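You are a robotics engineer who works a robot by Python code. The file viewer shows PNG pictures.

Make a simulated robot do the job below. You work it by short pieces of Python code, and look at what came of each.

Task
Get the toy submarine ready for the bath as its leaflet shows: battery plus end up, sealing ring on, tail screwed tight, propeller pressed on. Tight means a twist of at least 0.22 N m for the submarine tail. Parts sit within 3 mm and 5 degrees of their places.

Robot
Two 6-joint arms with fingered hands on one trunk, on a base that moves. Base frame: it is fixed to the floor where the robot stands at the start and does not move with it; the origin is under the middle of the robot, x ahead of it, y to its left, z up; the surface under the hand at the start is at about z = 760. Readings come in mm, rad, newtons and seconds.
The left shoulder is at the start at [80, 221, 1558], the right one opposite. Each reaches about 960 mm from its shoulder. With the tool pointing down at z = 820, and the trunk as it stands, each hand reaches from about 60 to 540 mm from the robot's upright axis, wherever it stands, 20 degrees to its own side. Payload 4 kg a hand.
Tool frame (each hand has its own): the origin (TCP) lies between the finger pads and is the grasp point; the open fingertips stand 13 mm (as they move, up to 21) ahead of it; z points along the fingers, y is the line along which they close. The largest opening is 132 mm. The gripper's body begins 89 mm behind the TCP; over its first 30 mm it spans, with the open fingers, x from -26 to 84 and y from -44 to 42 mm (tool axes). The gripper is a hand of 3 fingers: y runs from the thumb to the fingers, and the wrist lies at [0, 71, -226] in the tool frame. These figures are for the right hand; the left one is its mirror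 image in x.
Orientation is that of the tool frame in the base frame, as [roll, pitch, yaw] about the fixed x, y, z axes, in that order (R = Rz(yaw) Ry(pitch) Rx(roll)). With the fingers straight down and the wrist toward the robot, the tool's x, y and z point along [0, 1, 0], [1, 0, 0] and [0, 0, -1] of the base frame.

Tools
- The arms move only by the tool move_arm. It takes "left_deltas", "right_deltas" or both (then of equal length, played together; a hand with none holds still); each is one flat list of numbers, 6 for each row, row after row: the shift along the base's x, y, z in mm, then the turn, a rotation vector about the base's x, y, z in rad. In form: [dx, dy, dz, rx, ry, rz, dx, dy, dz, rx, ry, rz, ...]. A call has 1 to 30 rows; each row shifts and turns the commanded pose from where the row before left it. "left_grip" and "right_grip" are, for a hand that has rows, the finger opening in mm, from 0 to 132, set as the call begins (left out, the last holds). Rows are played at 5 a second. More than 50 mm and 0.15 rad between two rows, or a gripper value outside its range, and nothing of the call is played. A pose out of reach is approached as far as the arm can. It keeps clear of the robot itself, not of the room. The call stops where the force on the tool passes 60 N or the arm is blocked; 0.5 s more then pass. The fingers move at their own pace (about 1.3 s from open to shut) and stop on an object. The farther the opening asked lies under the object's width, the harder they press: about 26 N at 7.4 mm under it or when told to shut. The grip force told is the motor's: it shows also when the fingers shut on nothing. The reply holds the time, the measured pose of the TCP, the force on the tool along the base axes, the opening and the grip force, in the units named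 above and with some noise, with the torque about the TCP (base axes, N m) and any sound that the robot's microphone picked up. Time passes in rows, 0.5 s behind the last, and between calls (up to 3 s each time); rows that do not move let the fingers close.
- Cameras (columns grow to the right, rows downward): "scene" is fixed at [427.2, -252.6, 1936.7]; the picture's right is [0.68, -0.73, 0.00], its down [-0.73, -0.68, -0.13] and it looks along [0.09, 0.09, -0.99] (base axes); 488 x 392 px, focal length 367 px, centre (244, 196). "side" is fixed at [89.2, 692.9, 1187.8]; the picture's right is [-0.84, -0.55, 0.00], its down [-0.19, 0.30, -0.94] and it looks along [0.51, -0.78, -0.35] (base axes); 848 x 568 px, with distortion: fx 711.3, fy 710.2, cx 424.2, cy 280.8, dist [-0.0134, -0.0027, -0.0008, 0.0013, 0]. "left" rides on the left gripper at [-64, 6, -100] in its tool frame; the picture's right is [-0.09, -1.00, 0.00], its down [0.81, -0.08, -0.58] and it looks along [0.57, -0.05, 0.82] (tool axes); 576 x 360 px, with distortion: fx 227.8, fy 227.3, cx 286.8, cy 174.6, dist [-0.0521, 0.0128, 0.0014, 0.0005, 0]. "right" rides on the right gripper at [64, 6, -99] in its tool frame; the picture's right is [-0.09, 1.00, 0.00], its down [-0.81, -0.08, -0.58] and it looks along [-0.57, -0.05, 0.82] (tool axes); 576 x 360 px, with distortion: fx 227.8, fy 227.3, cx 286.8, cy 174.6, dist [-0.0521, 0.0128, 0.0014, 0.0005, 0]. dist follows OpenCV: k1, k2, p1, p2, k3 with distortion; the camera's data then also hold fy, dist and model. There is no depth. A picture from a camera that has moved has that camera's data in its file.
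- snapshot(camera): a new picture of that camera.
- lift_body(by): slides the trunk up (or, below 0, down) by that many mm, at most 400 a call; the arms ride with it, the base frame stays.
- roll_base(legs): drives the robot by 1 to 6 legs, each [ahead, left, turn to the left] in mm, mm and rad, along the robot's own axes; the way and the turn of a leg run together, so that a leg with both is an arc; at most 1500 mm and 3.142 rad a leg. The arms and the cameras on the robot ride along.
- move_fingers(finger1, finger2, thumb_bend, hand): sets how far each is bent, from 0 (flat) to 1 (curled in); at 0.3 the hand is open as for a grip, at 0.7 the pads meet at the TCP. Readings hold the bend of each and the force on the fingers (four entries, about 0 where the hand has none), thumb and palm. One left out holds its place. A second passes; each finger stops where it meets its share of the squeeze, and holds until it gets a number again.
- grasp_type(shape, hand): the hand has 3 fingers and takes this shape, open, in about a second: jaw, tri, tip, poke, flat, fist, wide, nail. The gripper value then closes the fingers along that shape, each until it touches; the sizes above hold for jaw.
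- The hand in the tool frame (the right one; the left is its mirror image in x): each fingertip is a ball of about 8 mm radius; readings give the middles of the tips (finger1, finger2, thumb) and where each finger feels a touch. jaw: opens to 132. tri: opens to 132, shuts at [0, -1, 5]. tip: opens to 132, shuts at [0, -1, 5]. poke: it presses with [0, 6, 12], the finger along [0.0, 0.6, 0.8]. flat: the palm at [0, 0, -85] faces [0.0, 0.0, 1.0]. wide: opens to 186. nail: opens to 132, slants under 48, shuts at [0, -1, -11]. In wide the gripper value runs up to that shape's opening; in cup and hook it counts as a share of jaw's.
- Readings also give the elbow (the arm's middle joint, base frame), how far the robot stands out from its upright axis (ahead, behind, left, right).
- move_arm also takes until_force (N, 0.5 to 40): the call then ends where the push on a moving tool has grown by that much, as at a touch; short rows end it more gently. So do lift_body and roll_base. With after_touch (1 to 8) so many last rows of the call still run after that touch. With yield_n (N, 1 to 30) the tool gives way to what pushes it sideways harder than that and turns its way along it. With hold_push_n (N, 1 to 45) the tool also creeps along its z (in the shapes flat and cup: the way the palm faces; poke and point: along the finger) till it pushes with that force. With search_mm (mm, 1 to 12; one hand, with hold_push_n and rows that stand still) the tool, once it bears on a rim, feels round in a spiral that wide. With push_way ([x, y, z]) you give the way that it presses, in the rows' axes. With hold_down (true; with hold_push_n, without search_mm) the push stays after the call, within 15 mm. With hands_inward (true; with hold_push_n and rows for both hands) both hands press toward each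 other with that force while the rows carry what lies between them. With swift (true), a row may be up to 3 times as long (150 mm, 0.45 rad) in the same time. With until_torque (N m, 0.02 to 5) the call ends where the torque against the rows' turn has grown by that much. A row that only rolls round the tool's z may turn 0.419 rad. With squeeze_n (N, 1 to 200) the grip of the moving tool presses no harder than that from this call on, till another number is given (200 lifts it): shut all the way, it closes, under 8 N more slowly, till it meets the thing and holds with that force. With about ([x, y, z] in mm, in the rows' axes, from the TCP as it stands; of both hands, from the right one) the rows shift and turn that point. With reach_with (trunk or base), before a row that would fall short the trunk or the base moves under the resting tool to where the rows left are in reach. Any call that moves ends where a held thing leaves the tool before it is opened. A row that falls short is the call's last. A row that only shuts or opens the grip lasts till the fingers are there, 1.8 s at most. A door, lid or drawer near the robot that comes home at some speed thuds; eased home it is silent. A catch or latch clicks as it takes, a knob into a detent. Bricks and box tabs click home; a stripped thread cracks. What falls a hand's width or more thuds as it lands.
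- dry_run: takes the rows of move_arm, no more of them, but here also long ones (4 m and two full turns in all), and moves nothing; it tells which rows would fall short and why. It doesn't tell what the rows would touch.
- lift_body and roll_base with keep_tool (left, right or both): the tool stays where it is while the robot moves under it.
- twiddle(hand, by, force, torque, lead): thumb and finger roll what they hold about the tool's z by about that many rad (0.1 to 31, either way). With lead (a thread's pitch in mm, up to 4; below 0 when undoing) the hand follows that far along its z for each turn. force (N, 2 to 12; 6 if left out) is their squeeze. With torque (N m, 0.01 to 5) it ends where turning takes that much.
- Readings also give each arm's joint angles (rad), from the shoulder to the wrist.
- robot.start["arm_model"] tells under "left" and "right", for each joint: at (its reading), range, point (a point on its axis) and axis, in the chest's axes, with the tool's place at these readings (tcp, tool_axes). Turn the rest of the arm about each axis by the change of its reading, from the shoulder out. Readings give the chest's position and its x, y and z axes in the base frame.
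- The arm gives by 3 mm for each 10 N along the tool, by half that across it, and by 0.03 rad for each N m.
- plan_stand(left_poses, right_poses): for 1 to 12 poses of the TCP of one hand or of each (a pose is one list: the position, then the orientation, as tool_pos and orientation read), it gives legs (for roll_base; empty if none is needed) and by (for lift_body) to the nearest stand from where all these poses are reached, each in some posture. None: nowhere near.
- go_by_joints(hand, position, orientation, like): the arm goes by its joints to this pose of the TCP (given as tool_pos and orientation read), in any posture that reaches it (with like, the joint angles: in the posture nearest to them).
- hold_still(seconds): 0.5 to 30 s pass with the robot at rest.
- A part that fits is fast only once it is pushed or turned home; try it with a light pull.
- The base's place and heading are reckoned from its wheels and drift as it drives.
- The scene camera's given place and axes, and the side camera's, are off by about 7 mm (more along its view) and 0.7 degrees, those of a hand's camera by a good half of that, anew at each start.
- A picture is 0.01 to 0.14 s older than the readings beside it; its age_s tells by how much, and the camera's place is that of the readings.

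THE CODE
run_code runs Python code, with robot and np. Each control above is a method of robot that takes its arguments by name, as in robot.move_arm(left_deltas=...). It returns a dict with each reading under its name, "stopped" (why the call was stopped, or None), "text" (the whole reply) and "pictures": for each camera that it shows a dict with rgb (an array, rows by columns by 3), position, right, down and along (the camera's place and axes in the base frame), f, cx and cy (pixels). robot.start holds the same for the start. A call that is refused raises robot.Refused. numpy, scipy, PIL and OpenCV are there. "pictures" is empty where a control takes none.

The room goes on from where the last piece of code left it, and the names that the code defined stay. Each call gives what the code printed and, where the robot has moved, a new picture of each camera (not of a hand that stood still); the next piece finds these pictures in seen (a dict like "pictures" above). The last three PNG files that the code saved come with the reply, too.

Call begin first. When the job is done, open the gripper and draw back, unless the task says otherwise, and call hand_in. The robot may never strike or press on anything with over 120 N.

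Request:
begin()

```text
The code runs in /workdir/runs/start0.
time: 0.0
left_tool_pos: [600.9, 221.3, 942.1]
left_orientation: [-3.139, 0.0, 1.571]
left_wrist_force: [0.0, -0.2, 0.4]
left_ft_torque: [0.0, 0.0, 0.0]
left_width: 132.2
left_finger_force: 0.0
left_shape: jaw
left_bend: [0.3, 0.3, 0.3]
left_finger forces: [0.0, 0.0, 0.0, 0.0, 0.0, 0.0]
left_fingertips: [[-11.7, 74.1, 4.4], [11.6, 74.3, 5.2], [-0.5, -75.4, 3.9]]
left_joint angles: [0.0, 0.677, 0.0, 0.648, 0.0, -2.021, 0.0]
left_elbow: [345.2, 220.5, 1286.3]
right_tool_pos: [600.9, -221.5, 943.3]
right_orientation: [-3.14, -0.001, 1.57]
right_wrist_force: [0.0, 0.9, -0.5]
right_ft_torque: [-0.04, 0.0, 0.05]
right_width: 131.9
right_finger_force: 0.1
right_shape: jaw
right_bend: [0.3, 0.3, 0.3]
right_finger forces: [0.0, 0.1, 0.0, 0.1, 0.0, 0.0]
right_fingertips: [[12.0, 74.6, 4.6], [-11.4, 74.5, 5.7], [-0.7, -74.8, 4.2]]
right_joint angles: [0.0, 0.677, 0.0, 0.651, 0.0, -2.023, 0.0]
right_elbow: [346.1, -220.5, 1290.0]
trunk travel left (down, up): [-811.0, 29.0]
robot x, y, heading: [-2.1, 1.1, 0.002]
stands out: [726.0, 290.0, 293.0, 293.0]
chest position: [6.0, -0.1, 1558.6]
chest axes: [[1.0, 0.0, -0.0036], [0.0, 1.0, 0.0], [0.0036, 0.0, 1.0]]
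at 0 s; pictures: scene, right, left, side
```

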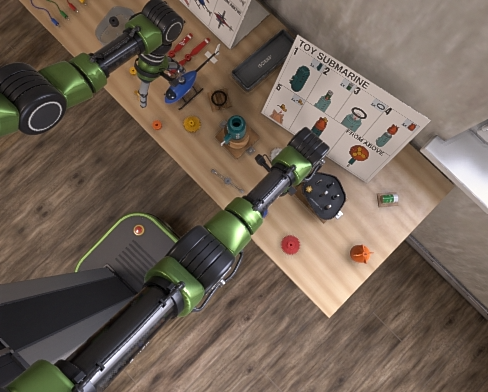

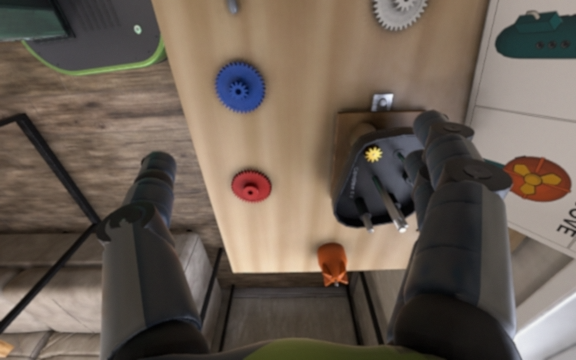

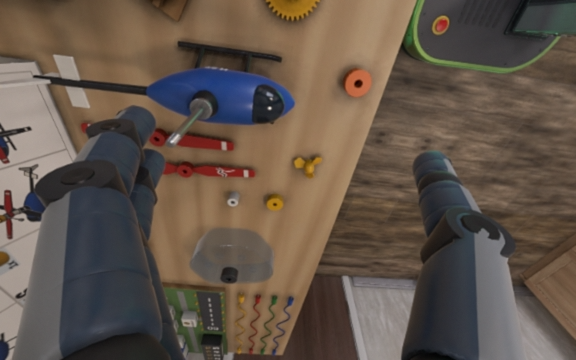

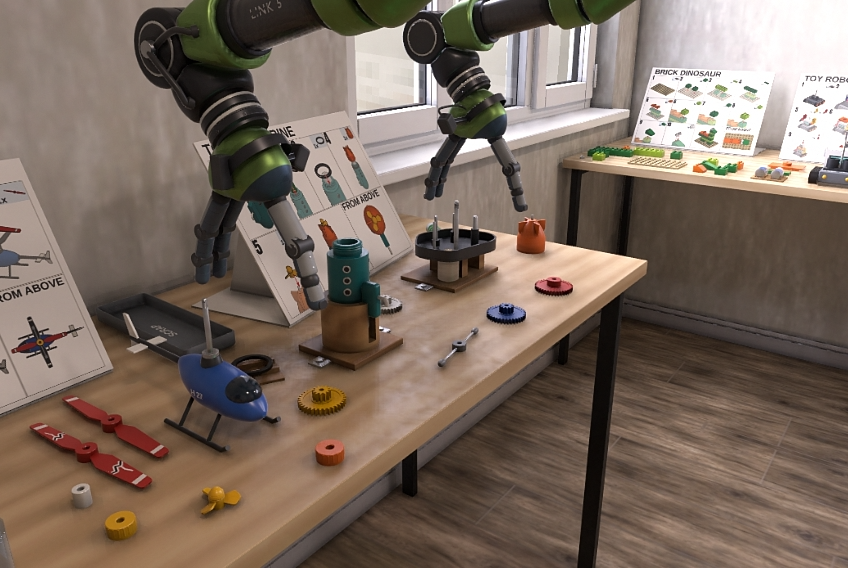

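```python
import cv2, numpy as np
from PIL import Image
P=robot.start["pictures"]
for k,v in P.items():
    print(k,{a:(b if a!='rgb' else b.shape) for a,b in v.items()})
print(robot.start.keys())
print(robot.start['arm_model'])
def crop(pic,x0,y0,x1,y1,s,name):
    im=pic['rgb'] if isinstance(pic,dict) else pic
    c=cv2.resize(np.ascontiguousarray(im[y0:y1,x0:x1]),None,fx=s,fy=s,interpolation=cv2.INTER_CUBIC)
    Image.fromarray(c).save(name)
crop(P['scene'],130,20,450,290,4,'a.png')
crop(P['side'],180,100,600,420,3,'b.png')
```

```text
scene {'position': array([ 427.2, -252.6, 1936.7]), 'right': array([ 0.6813, -0.732 ,  0.    ]), 'down': array([-0.7258, -0.6756, -0.1295]), 'along': array([ 0.0948,  0.0883, -0.9916]), 'f': 366.7, 'cx': 244.0, 'cy': 196.0, 'age_s': 0.044, 'rgb': (392, 488, 3)}
right {'position': array([ 607.2, -156.5, 1040.3]), 'right': array([ 0.9957, -0.0926, -0.0024]), 'down': array([-0.0743, -0.8145,  0.5754]), 'along': array([-0.0552, -0.5727, -0.8179]), 'f': 227.8, 'cx': 286.8, 'cy': 174.6, 'fy': 227.3, 'dist': array([-0.0521,  0.0128,  0.0014,  0.0005,  0.    ]), 'model': 'radial', 'age_s': 0.038, 'rgb': (360, 576, 3)}
left {'position': array([ 606.6,  156.2, 1042.2]), 'right': array([-9.957e-01, -9.290e-02,  1.000e-04]), 'down': array([-0.0759,  0.8143,  0.5755]), 'along': array([-0.0535,  0.573 , -0.8178]), 'f': 227.8, 'cx': 286.8, 'cy': 174.6, 'fy': 227.3, 'dist': array([-0.0521,  0.0128,  0.0014,  0.0005,  0.    ]), 'model': 'radial', 'age_s': 0.025, 'rgb': (360, 576, 3)}
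side {'position': array([  89.2,  692.9, 1187.8]), 'right': array([-0.8372, -0.5468,  0.    ]), 'down': array([-0.1935,  0.2963, -0.9353]), 'along': array([ 0.5115, -0.7831, -0.3539]), 'f': 711.3, 'cx': 424.2, 'cy': 280.8, 'fy': 710.2, 'dist': array([-0.0134, -0.0027, -0.0008,  0.0013,  0.    ]), 'model': 'radial', 'age_s': 0.023, 'rgb': (568, 848, 3)}
dict_keys(['stopped', 'text', 'time', 'left_tool_pos', 'left_orientation', 'left_wrist_force', 'left_ft_torque', 'left_width', 'left_finger_force', 'left_shape', 'left_bend', 'left_finger forces', 'left_fingertips', 'left_joint angles', 'left_elbow', 'right_tool_pos', 'right_orientation', 'right_wrist_force', 'right_ft_torque', 'right_width', 'right_finger_force', 'right_shape', 'right_bend', 'right_finger forces', 'right_fingertips', 'right_joint angles', 'right_elbow', 'trunk travel left (down, up)', 'robot x, y, heading', 'stands out', 'chest position', 'chest axes', 'pictures', 'arm_model'])
{'left': {'at': [0.0, 0.67736, 0.0, 0.64752, 0.0, -2.02074, 0.0], 'range': [[-1.8675, 1.8675], [-1.15192, 2.16421], [0.0, 0.0], [0.03491, 2.56563], [-2.86234, 2.86234], [-2.00713, 2.00713], [-3.00197, 3.00197]], 'point': [[74.0, 220.8, 104.0], [74.4, 220.8, 0.4], [145.2, 220.8, -87.0], [340.0, 220.8, -267.0], [437.1, 220.8, -330.1], [662.9, 220.9, -385.9], [618.2, 220.9, -439.8]], 'axis': [[-0.0036, 0.0, 1.0], [0.0, -1.0, 0.0], [0.0, 0.0, 0.0], [0.0, -1.0, 0.0], [-0.9708, 0.0, 0.2399], [0.0001, -1.0, 0.0], [0.6382, 0.0001, 0.7699]], 'slides': [False, False, False, False, False, False, False], 'tcp': [593.5, 220.8, -612.0], 'tool_axes': [[-0.0001, 1.0, 0.0], [1.0, 0.0001, 0.006], [0.006, 0.0, -1.0]]}, 'right': {'at': [0.0, 0.67666, 0.0, 0.65101, -0.00035, -2.02353, 0.0], 'range': [[-1.8675, 1.8675], [-1.15192, 2.16421], [0.0, 0.0],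 [0.03491, 2.56563], [-2.86234, 2.86234], [-2.00713, 2.00713], [-3.00197, 3.00197]], 'point': [[74.0, -220.8, 104.0], [74.4, -220.8, 0.4], [145.2, -220.8, -87.0], [339.8, -220.8, -267.2], [437.1, -220.8, -330.1], [663.0, -220.8, -385.3], [618.3, -220.8, -439.1]], 'axis': [[0.0036, 0.0, -1.0], [0.0, -1.0, 0.0], [0.0, 0.0, 0.0], [0.0, -1.0, 0.0], [0.9714, 0.0, -0.2373], [0.0001, -1.0, 0.0003], [-0.6383, -0.0003, -0.7698]], 'slides': [False, False, False, False, False, False, False], 'tcp': [593.6, -220.9, -611.3], 'tool_axes': [[-0.0001, 1.0, -0.0003], [1.0, 0.0001, 0.0058], [0.0058, -0.0003, -1.0]]}}
at 0 s; pictures: a.png, b.png
```

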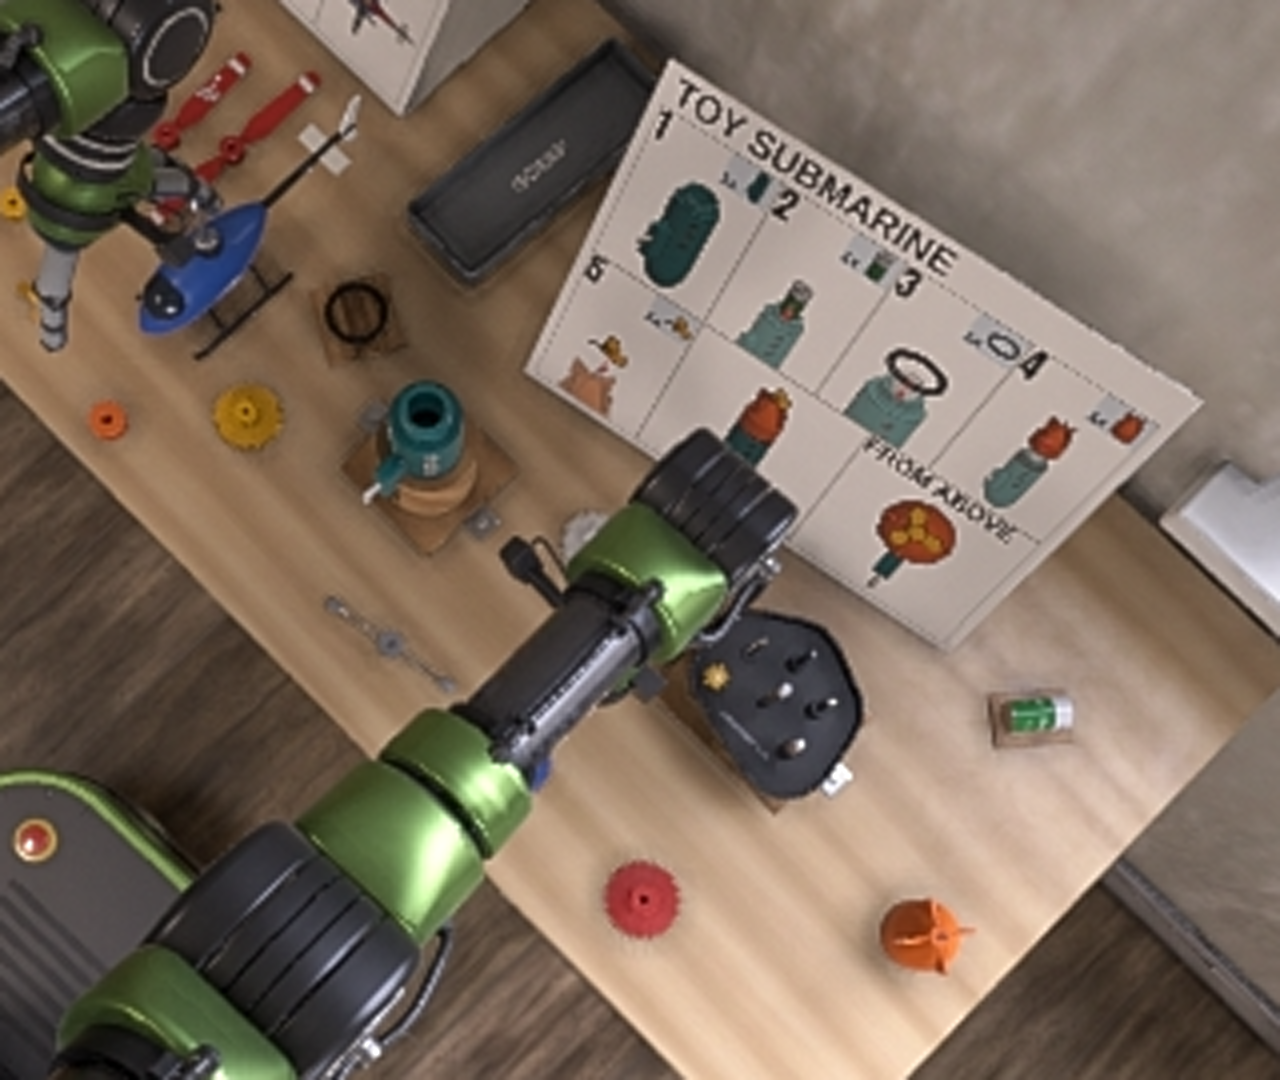

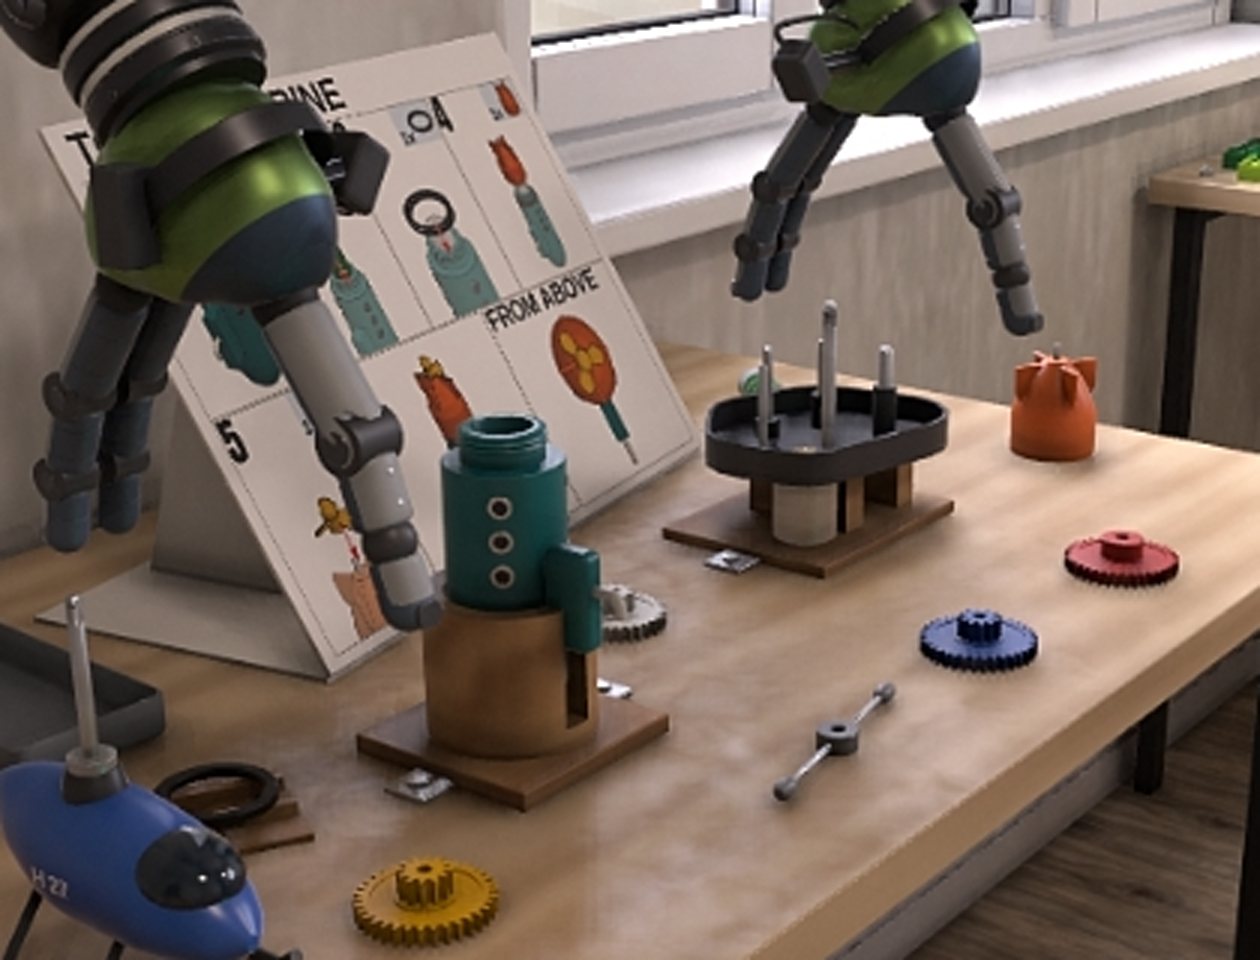

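```python
from scipy.spatial.transform import Rotation as Rot
np.set_printoptions(precision=2,suppress=True,linewidth=150)
def Kd(p):
    K=np.array([[p['f'],0,p['cx']],[0,p.get('fy',p['f']),p['cy']],[0,0,1.]])
    return K,np.array(p.get('dist',np.zeros(5)),float)
def Rc(p): return np.array([p['right'],p['down'],p['along']],float).T
def ray(p,u,v):
    K,d=Kd(p)
    x=cv2.undistortPointsIter(np.array([[[u,v]]],float),K,d,None,None,(3,50,1e-9))[0,0]
    r=Rc(p)@np.array([x[0],x[1],1.]); return np.array(p['position'],float),r/np.linalg.norm(r)
def onz(p,u,v,z):
    o,r=ray(p,u,v); return o+r*(z-o[2])/r[2]
def proj(p,X):
    K,d=Kd(p); X=np.atleast_2d(np.array(X,float))
    Y=(X-p['position'])@Rc(p)
    return cv2.projectPoints(Y,np.zeros(3),np.zeros(3),K,d)[0][:,0,:]
def tri(obs):
    A=np.zeros((3,3));b=np.zeros(3)
    rs=[ray(*o) for o in obs]
    for o,r in rs:
        M=np.eye(3)-np.outer(r,r);A+=M;b+=M@o
    X=np.linalg.solve(A,b)
    return X,[round(float(np.linalg.norm(np.cross(X-o,r))),1) for o,r in rs]
S=P['scene'];D=P['side'];L=P['left'];R=P['right']
print('neck',tri([(S,130+426/4,20+405/4),(D,180+501/3,100+428/3)]))
print('tail tip',tri([(S,130+940/4,20+937/4),(D,180+1056/3,100+345/3),(R,336,283)]))
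print('ring',tri([(S,130+357/4,20+312/4),(D,180+218/3,100+788/3)]))
print('prop',tri([(L,309,168),(D,218,494)]))
print('red gear',tri([(S,130+643/4,20+899/4),(D,180+1122/3,100+537/3),(R,250,186)]))
print('orange',tri([(S,130+107/4,20+420/4),(D,330,446),(L,358,84)]))
print('batt',onz(S,130+1037/4,20+713/4,780),onz(S,130+1005/4,20+715/4,780),onz(S,130+1070/4,20+711/4,780))
for uv in [(668,60),(1204,402),(948,648),(526,372)]:
    print(onz(S,130+uv[0]/4,20+uv[1]/4,760))
print('leaflet TL',tri([(S,130+668/4,20+60/4),(D,180+40/3,100+128/3)]))
print('leaflet TR',tri([(S,130+1204/4,20+402/4),(D,180+497/3,100+35/3)]))
print('leaflet BR',tri([(S,130+948/4,20+648/4),(D,180+702/3,100+447/3)]))
print('leaflet BL',tri([(S,130+526/4,20+372/4),(D,180+330/3,100+678/3)]))
print('table corner',tri([(S,330,317),(D,647,261)]))
print('heli mast',tri([(L,170,143),(D,204,299)]))
print('gear post',tri([(R,402,229),(D,456,200)]))
```

```text
neck (array([667.59,   2.1 , 904.68]), [4.9, 4.9])
tail tip (array([ 652.04, -543.02,  821.99]), [3.4, 7.0, 7.4])
ring (array([720.77, 133.61, 768.71]), [3.3, 3.3])
prop (array([556.15, 336.11, 762.87]), [1.1, 1.1])
red gear (array([ 525.62, -365.82,  764.57]), [3.1, 5.6, 4.5])
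orange (array([516.37, 218.21, 765.59]), [5.3, 0.8, 5.6])
batt [ 847.05 -492.46  780.  ] [ 828.5  -474.88  780.  ] [ 866.14 -510.63  780.  ]
[1071.65   98.78  760.  ]
[1148.71 -430.5   760.  ]
[ 845.85 -409.35  760.  ]
[783.76  -0.35 760.  ]
leaflet TL (array([ 928.79,   19.82, 1014.83]), [3.7, 3.7])
leaflet TR (array([ 989.32, -395.9 , 1009.77]), [6.4, 6.4])
leaflet BR (array([ 843.36, -413.49,  750.31]), [6.4, 6.4])
leaflet BL (array([783.08,  -0.85, 753.75]), [3.0, 3.0])
table corner (array([ 439.1 , -607.52,  743.92]), [5.7, 5.7])
heli mast (array([677.06, 232.15, 901.57]), [4.0, 4.0])
gear post (array([ 708.18, -351.17,  879.93]), [2.8, 2.8])
at 0 s; pictures: none, as the robot has not moved
```

```python
import time
from scipy.optimize import least_squares
AM=robot.start['arm_model']
last=dict(robot.start)
def upd(r):
    global last
    last=dict(last); last.update({k:v for k,v in r.items()}); return r
def pose(h,r=None):
    r=r or last
    return np.array(r[h+'_tool_pos'],float),Rot.from_euler('xyz',r[h+'_orientation']).as_matrix()
def fk_chest(h,q):
    m=AM[h]; Rr=np.eye(3); t=np.zeros(3); pts=[]
    for i in range(7):
        ax=np.array(m['axis'][i],float); p=np.array(m['point'][i],float)
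        pts.append(Rr@p+t)
        if np.linalg.norm(ax)<.5: continue
        Ri=Rot.from_rotvec(ax/np.linalg.norm(ax)*(q[i]-m['at'][i])).as_matrix()
        t=t+Rr@(p-Ri@p); Rr=Rr@Ri
    return Rr@np.array(m['tcp'])+t, Rr@np.array(m['tool_axes']).T, pts
def fk(h,q,chest=None,CA=None):
    chest=np.array(last['chest position']) if chest is None else np.array(chest,float)
    CA=np.array(last['chest axes']).T if CA is None else CA
    p,Rr,pts=fk_chest(h,q); return chest+CA@p,CA@Rr,[chest+CA@x for x in pts]
IDX=[0,1,3,4,5,6]
def ik(h,p,Rm,q0=None,chest=None,CA=None):
    q0=np.array(last[h+'_joint angles'] if q0 is None else q0,float)
    rg=np.array(AM[h]['range'])[IDX]
    def f(x):
        q=np.zeros(7);q[IDX]=x
        pp,RR,_=fk(h,q,chest,CA)
        return np.r_[pp-p,200*Rot.from_matrix(RR@Rm.T).as_rotvec()]
    s=least_squares(f,np.clip(q0[IDX],rg[:,0]+1e-3,rg[:,1]-1e-3),bounds=(rg[:,0],rg[:,1]),max_nfev=60)
    q=np.zeros(7);q[IDX]=s.x
    return q,float(np.linalg.norm(s.fun))
R0=np.array([[0,1,0],[1,0,0],[0,0,-1.]]).T
def Rz(d): return Rot.from_euler('z',d,degrees=True).as_matrix()
def Rx(d): return Rot.from_euler('x',d,degrees=True).as_matrix()
def Ry(d): return Rot.from_euler('y',d,degrees=True).as_matrix()
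def down(yaw): return Rz(yaw)@R0
print(fk('right',last['right_joint angles'])[:2],pose('right'))
for z in (200,300,400):
    print(z,onz(S,155,214,z),onz(S,185,243,z),onz(S,120,216,z),onz(S,139,230,z))
print(tri([(S,139,230),(L,440,25)]))
print('table edge',onz(S,330,317,755),onz(S,130,114,755),onz(S,30,10,755),onz(S,454,186,755))
print('leg',onz(D,590,560,200))
```

```text
(array([ 597.72, -220.92,  945.3 ]), array([[-0.,  1.,  0.],
       [ 1.,  0.,  0.],
       [ 0.,  0., -1.]])) (array([ 600.9, -221.5,  943.3]), array([[ 0.,  1., -0.],
       [ 1., -0.,  0.],
       [ 0., -0., -1.]]))
200 [242.42 152.53 200.  ] [241.43 -46.78 200.  ] [122.58 267.33 200.  ] [137.21 154.5  200.  ]
300 [253.06 129.2  300.  ] [252.13 -58.63 300.  ] [140.12 237.39 300.  ] [153.91 131.06 300.  ]
400 [263.7  105.87 400.  ] [262.82 -70.48 400.  ] [157.66 207.46 400.  ] [170.61 107.62 400.  ]
(array([153.81, 130.84, 266.75]), [9.3, 9.3])
table edge [ 444.44 -602.54  755.  ] [482.81 320.6  755.  ] [510.6  842.64 755.  ] [1030.87 -626.31  755.  ]
leg [ 416.73 -392.01  200.  ]
at 0 s; pictures: none, as the robot has not moved
```

```python
from scipy.spatial.transform import Slerp
def rows_to(p0,Rm0,p1,Rm1,step=40,astep=0.13,n=None):
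    dv=Rot.from_matrix(Rm1@Rm0.T).as_rotvec(); dp=np.array(p1,float)-p0
    n=n or max(1,int(np.ceil(max(np.linalg.norm(dp)/step,np.linalg.norm(dv)/astep))))
    return [list(np.r_[dp,dv]/n)]*n
def flat(rows): return [float(x) for r in rows for x in r]
def brief(h,r=None):
    r=r or last
    p,Rm=pose(h,r)
    print(h,'t',r['time'],'pos',p,'rpy',np.degrees(r[h+'_orientation']),'F',r[h+'_wrist_force'],'T',r[h+'_ft_torque'],'w',r[h+'_width'],'gf',r[h+'_finger_force'],'stop',r['stopped'])
def mv(h,rows,grip=None,quiet=False,**kw):
    a={h+'_deltas':flat(rows)}
    if grip is not None: a[h+'_grip']=grip
    r=upd(robot.move_arm(**a,**kw))
    if not quiet: brief(h)
    extra=[l for l in r['text'].split('\n') if not l.startswith(('left_','right_','time','trunk travel','robot x','stands out','chest '))]
    if extra and not quiet: print('   >>',extra)
    return r
Z6=[0,0,0,0,0,0]
def goto(h,p,Rm=None,step=40,astep=0.13,grip=None,quiet=False,**kw):
    p0,Rm0=pose(h)
    if Rm is None: Rm=Rm0
    rows=rows_to(p0,Rm0,p,Rm,step,astep)
    while rows:
        r=mv(h,rows[:30],grip=grip,quiet=quiet,**kw); rows=rows[30:]
        if r['stopped']: break
    return r
def dry(h,p,Rm=None):
    p0,Rm0=pose(h)
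    if Rm is None: Rm=Rm0
    r=robot.dry_run(**{h+'_deltas':flat(rows_to(p0,Rm0,p,Rm)[:30])}); print(r['text'] if isinstance(r,dict) else r)
r=upd(robot.move_arm(left_deltas=flat([[0,0,25,0,0,0]]*2+[[-10,0,20,0,0,0]]*2),right_deltas=flat([[0,0,25,0,0,0]]*2+[[-10,0,20,0,0,0]]*2)))
print(r['text'])
for s in ['tri','tip','nail','jaw']:
    r=upd(robot.grasp_type(shape=s,hand='right'))
    print(s,r['right_fingertips'],r['right_width'])
    r=mv('right',[Z6],grip=25)
    print(s,r['right_fingertips'],r['right_width'],r['right_bend'])
```

```text
time: 0.9
left_tool_pos: [600.5, 220.3, 943.0]
left_orientation: [-3.139, 0.0, 1.571]
left_wrist_force: [-0.4, -0.6, -0.3]
left_ft_torque: [-0.03, 0.04, -0.01]
left_width: 132.2
left_finger_force: 0.1
left_shape: jaw
left_bend: [0.3, 0.3, 0.3]
left_finger forces: [0.1, 0.0, 0.1, 0.1, 0.0, 0.0]
left_fingertips: [[-11.7, 74.1, 4.4], [11.6, 74.3, 5.2], [-0.5, -75.4, 3.9]]
left_joint angles: [0.0, 0.677, 0.0, 0.651, 0.0, -2.026, 0.0]
left_elbow: [345.2, 220.5, 1286.3]
left hand out of reach, approached as far as the arm can: row 1 (row 1: joint 5 at its end (1 is at the shoulder); short by 25.0 mm and 0.0 rad)
right_tool_pos: [601.7, -220.0, 943.5]
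right_orientation: [-3.138, -0.001, 1.57]
right_wrist_force: [-0.7, 0.3, 0.1]
right_ft_torque: [0.01, -0.01, 0.02]
right_width: 131.9
right_finger_force: 0.0
right_shape: jaw
right_bend: [0.3, 0.3, 0.3]
right_finger forces: [0.0, 0.0, 0.1, 0.0, 0.0, 0.0]
right_fingertips: [[12.0, 74.6, 4.6], [-11.4, 74.5, 5.7], [-0.7, -74.8, 4.2]]
right_joint angles: [0.0, 0.682, 0.0, 0.644, 0.0, -2.023, 0.0]
right_elbow: [342.8, -220.9, 1288.6]
right hand out of reach, approached as far as the arm can: row 1 (row 1: joint 5 at its end (1 is at the shoulder); short by 24.0 mm and 0.0 rad)
left joints allow a turn about the tool's z of: [2.967, -2.967]
right joints allow a turn about the tool's z of: [2.967, -2.967]
trunk travel left (down, up): [-811.0, 29.0]
robot x, y, heading: [-2.1, 1.1, 0.002]
stands out: [728.0, 290.0, 293.0, 293.0]
chest position: [6.0, -0.1, 1558.6]
chest axes: [[1.0, 0.0, -0.0036], [0.0, 1.0, 0.0], [0.0036, 0.0, 1.0]]
tri [[12.0, 74.6, 4.6], [-11.4, 74.5, 5.7], [-0.7, -74.8, 4.2]] 131.9
right t 4.6 pos [ 601.7 -220.   943.5] rpy [-179.79   -0.06   89.95] F [-0.4, 0.6, -0.8] T [0.01, 0.03, 0.04] w 25.9 gf 0.1 stop None
   >> ["right joints allow a turn about the tool's z of: [2.967, -2.967]"]
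tri [[12.3, 20.0, 4.9], [-12.1, 19.5, 4.8], [0.3, -21.6, 3.2]] 25.9 [0.63, 0.63, 0.62]
tip [[11.6, 71.5, 6.9], [-11.5, 71.5, 5.9], [0.0, -73.8, 4.3]] 130.9
right t 8.0 pos [ 601.7 -220.   943.5] rpy [-179.79   -0.06   89.95] F [1.0, -0.6, 0.1] T [0.01, -0.04, -0.01] w 24.6 gf 0.1 stop None
   >> ["right joints allow a turn about the tool's z of: [2.967, -2.967]"]
tip [[12.0, 19.7, 4.7], [-11.6, 19.8, 4.8], [0.1, -20.8, 3.6]] 24.6 [0.63, 0.63, 0.62]
nail [[12.0, 72.6, 6.1], [-11.9, 73.0, 6.9], [0.2, -73.5, 5.0]] 132.0
right t 11.4 pos [ 601.8 -220.   943.5] rpy [-179.91   -0.06   89.95] F [0.5, 0.2, -0.7] T [0.01, -0.01, -0.01] w 25.0 gf 0.0 stop None
   >> ["right joints allow a turn about the tool's z of: [2.967, -2.967]"]
nail [[12.7, 21.4, -10.0], [-11.6, 20.7, -9.7], [-0.1, -21.4, -11.3]] 25.0 [0.67, 0.67, 0.48]
jaw [[11.9, 72.1, 6.0], [-11.7, 71.5, 5.9], [-0.1, -72.2, 5.6]] 130.4
right t 14.7 pos [ 601.7 -220.   943.5] rpy [-179.91   -0.06   89.95] F [0.2, 0.4, -0.1] T [0.03, -0.01, 0.01] w 23.6 gf 0.0 stop None
   >> ["right joints allow a turn about the tool's z of: [2.967, -2.967]"]
jaw [[12.6, 19.6, 4.8], [-11.6, 20.0, 4.6], [-0.2, -21.1, 4.3]] 23.6 [0.63, 0.63, 0.63]
at 15 s; pictures: scene, right, side
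```

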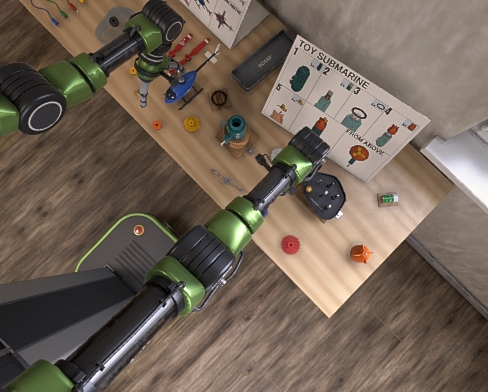

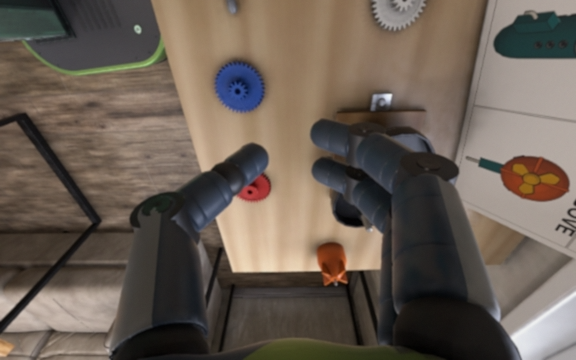

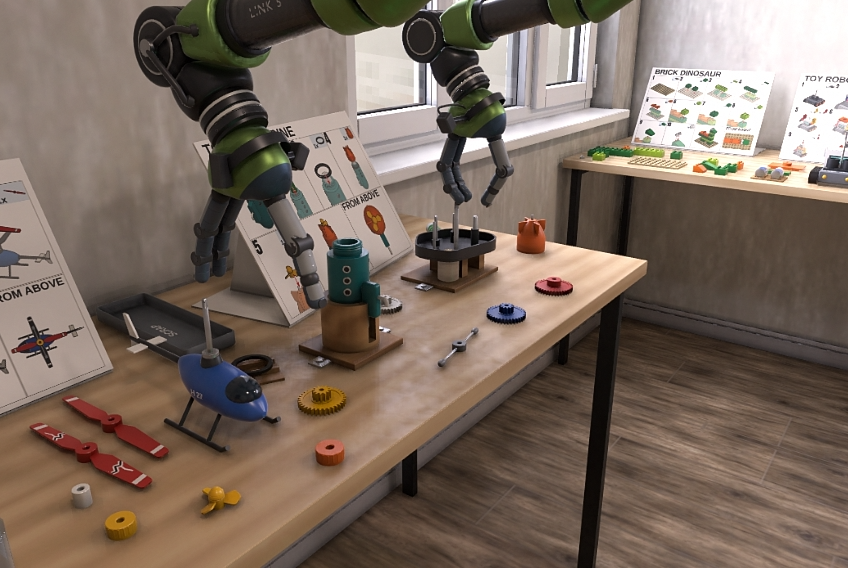

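```python
def ik_an(h,p,Rm,chest,hd=0):
    # quick: numerical from several seeds, returns best
    best=None
    for q5,q7 in [(0,0),(0.7,1.5),(-0.7,-1.5),(0.7,-1.5),(-.7,1.5),(0,2.8),(0,-2.8)]:
        q,e=ik(h,np.array(p,float),Rm,[0,0.5,0,0.9,q5,-1.5,q7],chest,Rz(hd))
        if best is None or e<best[1]: best=(q,e)
        if e<0.5: break
    return best
def yawscan(h,p,chest,hd=0,ys=range(-180,181,30)):
    out=''
    for y in ys:
        q,e=ik_an(h,p,down(y),chest,hd)
        out+=f' {y}:'+('ok' if e<0.5 else f'({e:.0f})')
    return out
t=time.time()
for chest in [(206,0,1558),(256,0,1558),(256,0,1480),(306,0,1558),(306,0,1480),(306,0,1400)]:
    print(chest)
    print(' hull R',yawscan('right',(667,2,930),chest))
    print(' batt R',yawscan('right',(847,-492,775),chest))
print(time.time()-t)
```

```text
(206, 0, 1558)
 hull R  -180:ok -150:(15) -120:ok -90:ok -60:ok -30:ok 0:(23) 30:(37) 60:(23) 90:ok 120:ok 150:ok 180:ok
 batt R  -180:(65) -150:(77) -120:(93) -90:(108) -60:(120) -30:(125) 0:(122) 30:(112) 60:(97) 90:(81) 120:(68) 150:(61) 180:(65)
(256, 0, 1558)
 hull R  -180:ok -150:(5) -120:ok -90:ok -60:ok -30:ok 0:(31) 30:(50) 60:(38) 90:ok 120:ok 150:ok 180:ok
 batt R  -180:(38) -150:(51) -120:(68) -90:(84) -60:(95) -30:(99) 0:(96) 30:(86) 60:(70) 90:(54) 120:(40) 150:(33) 180:(38)
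(256, 0, 1480)
 hull R  -180:ok -150:(8) -120:ok -90:ok -60:ok -30:(25) 0:(72) 30:(94) 60:(81) 90:(38) 120:ok 150:ok 180:ok
 batt R  -180:ok -150:(6) -120:(26) -90:(44) -60:(57) -30:(62) 0:(58) 30:(47) 60:(29) 90:(9) 120:ok 150:(3) 180:ok
(306, 0, 1558)
 hull R  -180:ok -150:ok -120:ok -90:ok -60:ok -30:ok 0:(31) 30:(54) 60:(47) 90:(12) 120:ok 150:ok 180:ok
 batt R  -180:(13) -150:(28) -120:(45) -90:(61) -60:(72) -30:(76) 0:(72) 30:(61) 60:(45) 90:(27) 120:(13) 150:(7) 180:(13)
(306, 0, 1480)
 hull R  -180:ok -150:ok -120:ok -90:ok -60:ok -30:(21) 0:(69) 30:(94) 60:(86) 90:(49) 120:ok 150:ok 180:ok
 batt R  -180:ok -150:ok -120:(3) -90:(21) -60:(34) -30:(38) 0:(33) 30:(21) 60:(3) 90:ok 120:ok 150:(10) 180:ok
(306, 0, 1400)
 hull R  -180:ok -150:ok -120:ok -90:ok -60:ok -30:(54) 0:(104) 30:(130) 60:(121) 90:(82) 120:(27) 150:ok 180:ok
 batt R  -180:ok -150:ok -120:ok -90:ok -60:(1) -30:(6) 0:(1) 30:ok 60:ok 90:ok 120:ok 150:(15) 180:ok
43.606382846832275
at 15 s; pictures: none, as the robot has not moved
```

```python
def wrapa(a): return (a+np.pi)%(2*np.pi)-np.pi
def aik(h,p,Rm,chest=None,CA=None):
    """all solutions (q, ok) ; elbow branch as now"""
    m=AM[h]
    chest=np.array(last['chest position']) if chest is None else np.array(chest,float)
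    CA=np.array(last['chest axes']).T if CA is None else CA
    p=CA.T@(np.array(p,float)-chest); Rm=CA.T@Rm
    T0=np.array(m['tool_axes']).T; pt=np.array(m['point']); at=m['at']; ax=np.array(m['axis'],float)
    W=p+Rm@(T0.T@(pt[5]-np.array(m['tcp'])))
    d=W-pt[1]; th=np.arctan2(d[1],d[0]); r=np.hypot(d[0],d[1]); z=d[2]
    u=pt[3]-pt[1]; f=pt[5]-pt[3]; l1=np.hypot(u[0],u[2]); l2=np.hypot(f[0],f[2])
    a1=np.arctan2(u[2],u[0]); a2=np.arctan2(f[2],f[0]); Dd=np.hypot(r,z)
    c=(Dd**2-l1**2-l2**2)/(2*l1*l2)
    if abs(c)>1: return []
    e=np.arccos(c); b1=np.arctan2(z,r)-np.arctan2(l2*np.sin(e),l1+l2*np.cos(e))
    q=np.zeros(7); q[0]=th*np.sign(ax[0][2]); q[1]=at[1]+b1-a1; q[3]=at[3]+e-(a2-a1)
    Ra=Rot.from_rotvec([0,0,th]).as_matrix()@Rot.from_rotvec([0,-(q[1]-at[1]+q[3]-at[3]),0]).as_matrix()
    M=Ra.T@Rm@T0.T   # = R5(d5) R6(d6) R7(d7)
    a5=ax[4]/np.linalg.norm(ax[4]); a6=np.array([0,-1.,0]); a7=ax[6]/np.linalg.norm(ax[6])
    B=Rot.from_rotvec(a6*(-at[5])).as_matrix()  # straightens the wrist
    s=np.sign(a5@(B@a7))
    F=np.array([np.cross(a6,a5),a6,a5]).T
    N=F.T@M@B.T@F
    e3=Rot.from_matrix(N).as_euler('ZYZ'); out=[]
    for A,Bq,C in [e3,(e3[0]+np.pi,-e3[1],e3[2]+np.pi)]:
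        qq=q.copy(); qq[4]=wrapa(A+at[4]); qq[5]=Bq; qq[6]=wrapa(s*C+at[6])
        rg=np.array(m['range']); mg=np.minimum(qq-rg[:,0],rg[:,1]-qq)[IDX].min()
        out.append((qq,mg))
    return out
for h in ['left','right']:
    Rm=Rx(10)@down(-70); p=np.array([550,-100,950.])
    for q,mg in aik(h,p,Rm):
        pp,RR,_=fk(h,q); print(h,q,mg,pp,np.abs(RR-Rm).max())
rowsL=[[0,0,0,0,0,np.pi/2/12]]*12+[[-10,0,25,0,0,0]]*4
rowsR=[[0,0,0,0,0,-np.pi/2/12]]*12+[[-10,0,25,0,0,0]]*4
print(robot.dry_run(left_deltas=flat(rowsL),right_deltas=flat(rowsR)))
```

```text
right [-0.03  0.32  0.    1.2  -2.3   1.74 -1.86] 0.27115944157474714 [ 550.13 -100.17  949.91] 0.00032597687989527335
right [-0.03  0.32  0.    1.2   0.84 -1.74  1.29] 0.27115944157474714 [ 550.02 -100.14  949.94] 0.0003695262044399461
{'stopped': None, 'text': 'every row is in reach\nleft fingertips at the last pose, as now bent (base frame): [[572.0, 295.0, 1039.0], [548.0, 295.0, 1039.0], [560.0, 146.0, 1040.0]]\nright fingertips at the last pose, as now bent (base frame): [[572.0, -241.0, 1040.0], [548.0, -241.0, 1040.0], [560.0, -200.0, 1041.0]]', 'every row is in reach': '', 'left fingertips at the last pose, as now bent (base frame)': [[572.0, 295.0, 1039.0], [548.0, 295.0, 1039.0], [560.0, 146.0, 1040.0]], 'right fingertips at the last pose, as now bent (base frame)': [[572.0, -241.0, 1040.0], [548.0, -241.0, 1040.0], [560.0, -200.0, 1041.0]], 'pictures': {}}
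at 15 s; pictures: scene, side
```

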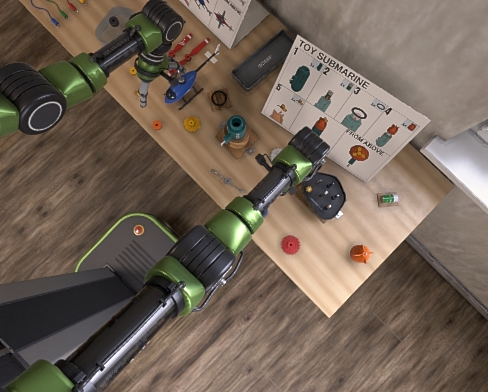

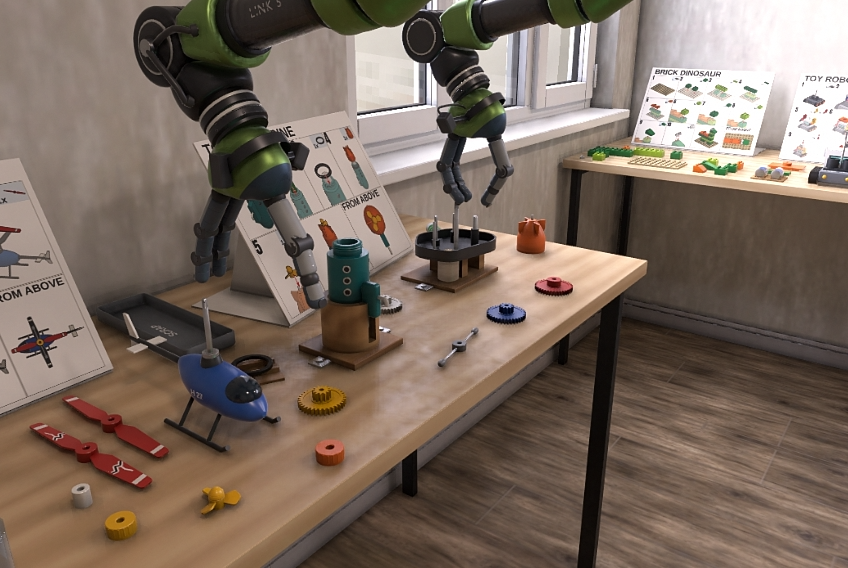

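```python
r=upd(robot.move_arm(left_deltas=flat(rowsL),right_deltas=flat(rowsR),right_grip=132))
print(r['text'])
LOG=[]
def keep(name,pics=None,cams=('right','left','side','scene')):
    pics=pics or last['pictures']
    d={'name':name,'pics':{k:v for k,v in pics.items() if k in cams},'left':pose('left'),'right':pose('right'),'base':last['robot x, y, heading'],
       'tips':{h:last[h+'_fingertips'] for h in('left','right')}}
    LOG.append(d); return d
keep('raised')
print(r['pictures'].keys())
s=robot.snapshot(camera='right'); print(s.keys(), s['pictures'].keys())
```

```text
time: 19.2
left_tool_pos: [559.6, 220.2, 1044.2]
left_orientation: [-3.14, -0.001, -3.14]
left_wrist_force: [-0.5, 0.1, -0.2]
left_ft_torque: [0.0, 0.02, 0.01]
left_width: 132.2
left_finger_force: 0.1
left_shape: jaw
left_bend: [0.3, 0.3, 0.3]
left_finger forces: [0.0, 0.0, 0.0, 0.0, 0.0, 0.1]
left_fingertips: [[-11.7, 74.1, 4.4], [11.6, 74.3, 5.2], [-0.5, -75.4, 3.9]]
left_joint angles: [0.148, 0.288, 0.0, 1.573, 0.735, -1.885, 1.653]
left_elbow: [220.9, 242.4, 1209.3]
right_tool_pos: [559.6, -220.5, 1045.2]
right_orientation: [3.138, -0.002, 0.001]
right_wrist_force: [-0.4, -0.2, 0.2]
right_ft_torque: [0.01, 0.0, 0.02]
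right_width: 131.4
right_finger_force: 0.1
right_shape: jaw
right_bend: [0.3, 0.3, 0.31]
right_finger forces: [0.0, 0.0, 0.0, 0.0, 0.0, 0.0]
right_fingertips: [[11.5, 74.4, 4.6], [-12.2, 73.2, 5.4], [0.2, -75.8, 3.8]]
right_joint angles: [0.145, 0.288, 0.0, 1.578, 0.731, -1.885, 1.651]
right_elbow: [221.6, -241.8, 1212.3]
left joints allow a turn about the tool's z of: [0.175, -1.396]
right joints allow a turn about the tool's z of: [1.396, -0.175]
trunk travel left (down, up): [-811.0, 29.0]
robot x, y, heading: [-2.1, 1.1, 0.002]
stands out: [649.0, 290.0, 349.0, 348.0]
chest position: [5.1, -0.0, 1558.7]
chest axes: [[1.0, 0.0, -0.0026], [0.0, 1.0, 0.0], [0.0026, 0.0, 1.0]]
dict_keys([])
dict_keys(['stopped', 'text', 'taken', 'pictures']) dict_keys(['right'])
at 19 s; pictures: scene, right, left, side
```

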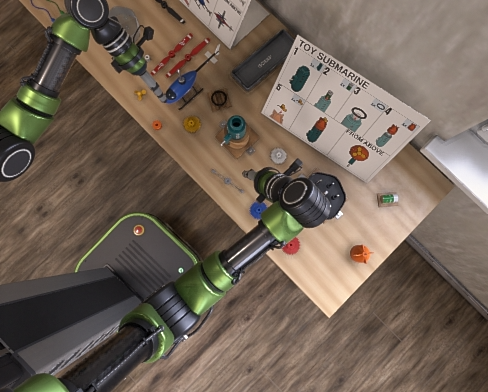

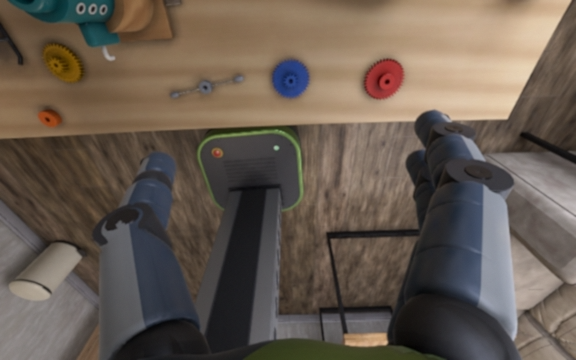

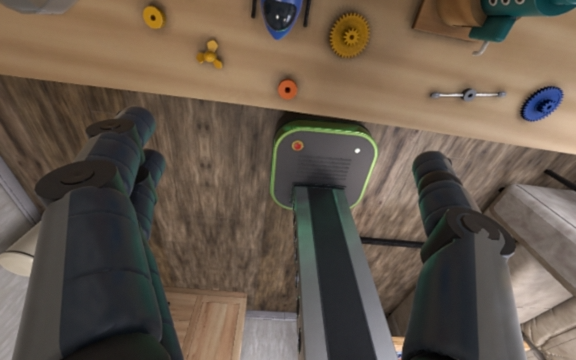

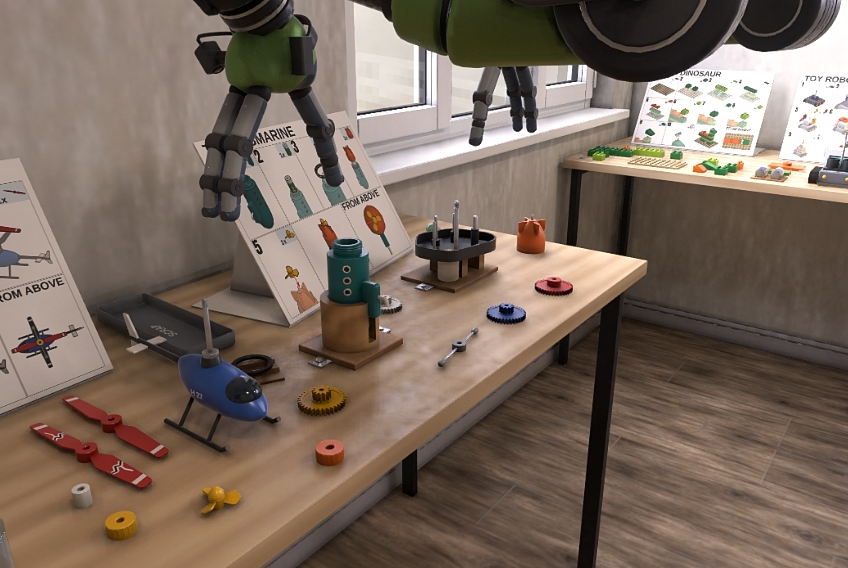

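```python
def marg(h,p,Rm,chest,hd=0):
    s=[x for x in aik(h,p,Rm,chest,Rz(hd)) if x[0][5]<0]
    return s[0][1] if s else -9
def yr(h,p,chest,hd=0):
    ys=np.arange(-180,181,10); ok=[marg(h,p,down(y),chest,hd)>0.03 for y in ys]
    seg=[];st=None
    for y,o in zip(ys,ok):
        if o and st is None: st=y
        if not o and st is not None: seg.append((int(st),int(y-10)));st=None
    if st is not None: seg.append((int(st),180))
    return seg
def horiz(yaw,pitch=0): return Rz(yaw)@Ry(-90+pitch)@down(-90)
for bx,by in [(220,-60),(260,-60),(260,-120),(300,-60)]:
  for cz in (1585,1500,1420,1340):
    c=(bx+6,by,cz)
    print(c,'hullR',yr('right',(667,2,925),c),'batt',yr('right',(847,-492,775),c),'tail',yr('right',(652,-543,780),c),'| L hull',yr('left',(667,2,960),c),'ring',yr('left',(720,133,770),c),'prop',yr('left',(556,336,765),c),
      'hor',[y for y in range(-30,121,15) if marg('right',(667,2,925),horiz(y),c)>0.03])
```

```text
(226, -60, 1585) hullR [(-180, -150), (-130, 10), (70, 180)] batt [] tail [(-180, -140), (70, 180)] | L hull [(-180, -90), (40, 150), (170, 180)] ring [(-180, -110), (100, 180)] prop [(-180, 180)] hor [0, 30, 45]
(226, -60, 1500) hullR [(-180, -150), (-130, -30), (110, 180)] batt [(140, 150), (170, 170)] tail [(-180, 130), (150, 180)] | L hull [(-180, -110), (60, 140), (170, 180)] ring [(-170, 170)] prop [(-180, 180)] hor [-30, -15, 0, 15, 30, 45, 60, 75]
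(226, -60, 1420) hullR [(-180, -160), (-130, -50), (130, 180)] batt [(-180, -120), (80, 150), (170, 180)] tail [(-180, -90), (20, 130), (150, 180)] | L hull [(-180, -130), (80, 140), (170, 180)] ring [(-170, -60), (50, 170)] prop [(-180, -160), (-140, -30), (100, 180)] hor [-30, -15, 0, 15, 30, 45, 60, 75]
(226, -60, 1340) hullR [(-180, -160), (-130, -70), (140, 180)] batt [(-180, -70), (30, 150), (170, 180)] tail [(-180, -120), (40, 130), (160, 180)] | L hull [(-180, -140), (100, 140), (170, 180)] ring [(-170, -80), (70, 160)] prop [(-180, -160), (-130, -50), (120, 180)] hor [15, 30, 45, 60, 75]
(266, -60, 1585) hullR [(-180, -150), (-130, -10), (90, 180)] batt [] tail [(-180, -120), (40, 130), (150, 180)] | L hull [(-180, -90), (40, 140), (170, 180)] ring [(-180, -70), (70, 180)] prop [(-180, -150), (-130, 180)] hor [-15, 0, 30, 45, 60]
(266, -60, 1500) hullR [(-180, -150), (-130, -40), (120, 180)] batt [(-180, -150), (100, 150), (170, 180)] tail [(-180, 130), (150, 180)] | L hull [(-180, -110), (60, 140), (170, 180)] ring [(-170, 170)] prop [(-180, -150), (-130, 30), (50, 180)] hor [-30, -15, 0, 30, 45, 60, 75]
(266, -60, 1420) hullR [(-180, -150), (-130, -50), (130, 180)] batt [(-180, -90), (40, 150), (170, 180)] tail [(-180, -100), (20, 130), (150, 180)] | L hull [(-180, -130), (80, 140), (170, 180)] ring [(-170, -60), (60, 160)] prop [(-180, -150), (-130, -20), (100, 180)] hor [-30, -15, 0, 30, 45, 60, 75]
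(266, -60, 1340) hullR [(-180, -150), (-120, -70), (150, 180)] batt [(-180, -80), (30, 150), (170, 180)] tail [(-180, -120), (40, 130), (150, 180)] | L hull [(-180, -150), (100, 140), (170, 180)] ring [(-170, -90), (80, 160)] prop [(-180, -150), (-130, -50), (120, 180)] hor [15, 30, 45, 60, 75]
(266, -120, 1585) hullR [(-180, -140), (-120, 30), (60, 180)] batt [] tail [(-180, -80), (10, 140), (160, 180)] | L hull [(-180, -90), (50, 150), (170, 180)] ring [(-180, -70), (80, 180)] prop [(-180, -140), (-120, 180)] hor [30, 45]
(266, -120, 1500) hullR [(-180, -150), (-120, -20), (120, 180)] batt [(-180, -120), (90, 150), (170, 180)] tail [(-180, 140), (160, 180)] | L hull [(-180, -110), (70, 150), (180, 180)] ring [(-180, 180)] prop [(-180, -140), (-120, 180)] hor [-30, -15, 0, 30, 45, 60, 75, 90]
(266, -120, 1420) hullR [(-180, -150), (-120, -40), (140, 180)] batt [(-180, -60), (30, 150), (170, 180)] tail [(-180, -100), (30, 140), (160, 180)] | L hull [(-180, -120), (90, 150), (180, 180)] ring [(-160, -50), (60, 170)] prop [(-180, -140), (-120, -10), (110, 180)] hor [-30, -15, 0, 30, 45, 60, 75, 90]
(266, -120, 1340) hullR [(-180, -150), (-120, -60), (150, 180)] batt [(-180, -80), (50, 150), (180, 180)] tail [(-180, -120), (50, 130), (160, 180)] | L hull [(-180, -140), (110, 150), (180, 180)] ring [(-160, -80), (90, 170)] prop [(-180, -140), (-120, -40), (130, 180)] hor [15, 30, 45, 60, 75]
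(306, -60, 1585) hullR [(-180, -150), (-120, -10), (100, 180)] batt [] tail [(-180, -100), (10, 180)] | L hull [(-180, -100), (40, 140), (160, 180)] ring [(-180, 180)] prop [(-180, 180)] hor [-15, 0, 30, 45, 60]
(306, -60, 1500) hullR [(-180, -150), (-120, -30), (120, 180)] batt [(-180, -120), (70, 150), (170, 180)] tail [(-180, 130), (150, 180)] | L hull [(-180, -120), (60, 140), (160, 180)] ring [(-180, 180)] prop [(-180, 30), (60, 180)] hor [-30, -15, 0, 30, 45, 60, 75]
(306, -60, 1420) hullR [(-180, -150), (-120, -50), (140, 180)] batt [(-180, 140), (170, 180)] tail [(-180, -110), (20, 120), (150, 180)] | L hull [(-180, -140), (80, 140), (160, 180)] ring [(-170, -70), (60, 160)] prop [(-180, -20), (110, 180)] hor [-30, -15, 0, 15, 30, 45, 60, 75]
(306, -60, 1340) hullR [(-180, -150), (-120, -70), (160, 180)] batt [(-180, -90), (40, 140), (170, 180)] tail [(-180, -130), (40, 120), (150, 180)] | L hull [(-180, -160), (100, 130), (170, 180)] ring [(-170, -90), (80, 160)] prop [(-180, -150), (-120, -40), (130, 180)] hor [15, 30, 45, 60, 75]
at 19 s; pictures: none, as the robot has not moved
```

```python
r=upd(robot.roll_base(legs=[[150,-110,0]]))
print(r['text'])
```

```text
time: 21.6
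left_tool_pos: [709.8, 108.4, 1046.2]
left_orientation: [-3.14, -0.001, -3.14]
left_wrist_force: [-0.1, -0.1, -0.6]
left_ft_torque: [0.0, 0.0, -0.01]
left_width: 132.2
left_finger_force: 0.1
left_shape: jaw
left_bend: [0.3, 0.3, 0.3]
left_finger forces: [0.0, 0.0, 0.0, 0.0, 0.1, 0.1]
left_fingertips: [[-11.7, 74.1, 4.4], [11.6, 74.3, 5.2], [-0.5, -75.4, 3.9]]
left_joint angles: [0.148, 0.288, 0.0, 1.574, 0.735, -1.885, 1.653]
left_elbow: [370.9, 130.3, 1212.6]
right_tool_pos: [710.2, -332.8, 1045.8]
right_orientation: [3.139, 0.0, -0.001]
right_wrist_force: [-0.2, 0.4, -0.6]
right_ft_torque: [0.02, 0.0, 0.01]
right_width: 131.4
right_finger_force: 0.0
right_shape: jaw
right_bend: [0.3, 0.3, 0.31]
right_finger forces: [0.0, 0.0, 0.0, 0.0, 0.0, 0.0]
right_fingertips: [[11.5, 74.4, 4.6], [-12.2, 73.2, 5.4], [0.2, -75.8, 3.8]]
right_joint angles: [0.147, 0.288, 0.0, 1.574, 0.733, -1.885, 1.651]
right_elbow: [373.7, -355.1, 1206.6]
trunk travel left (down, up): [-811.0, 29.0]
robot x, y, heading: [151.7, -114.0, -0.002]
stands out: [648.0, 290.0, 350.0, 348.0]
chest position: [154.8, -111.0, 1559.9]
chest axes: [[1.0, -0.0001, -0.0018], [0.0001, 1.0, -0.0004], [0.0018, 0.0004, 1.0]]
at 22 s; pictures: scene, right, left, side
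```

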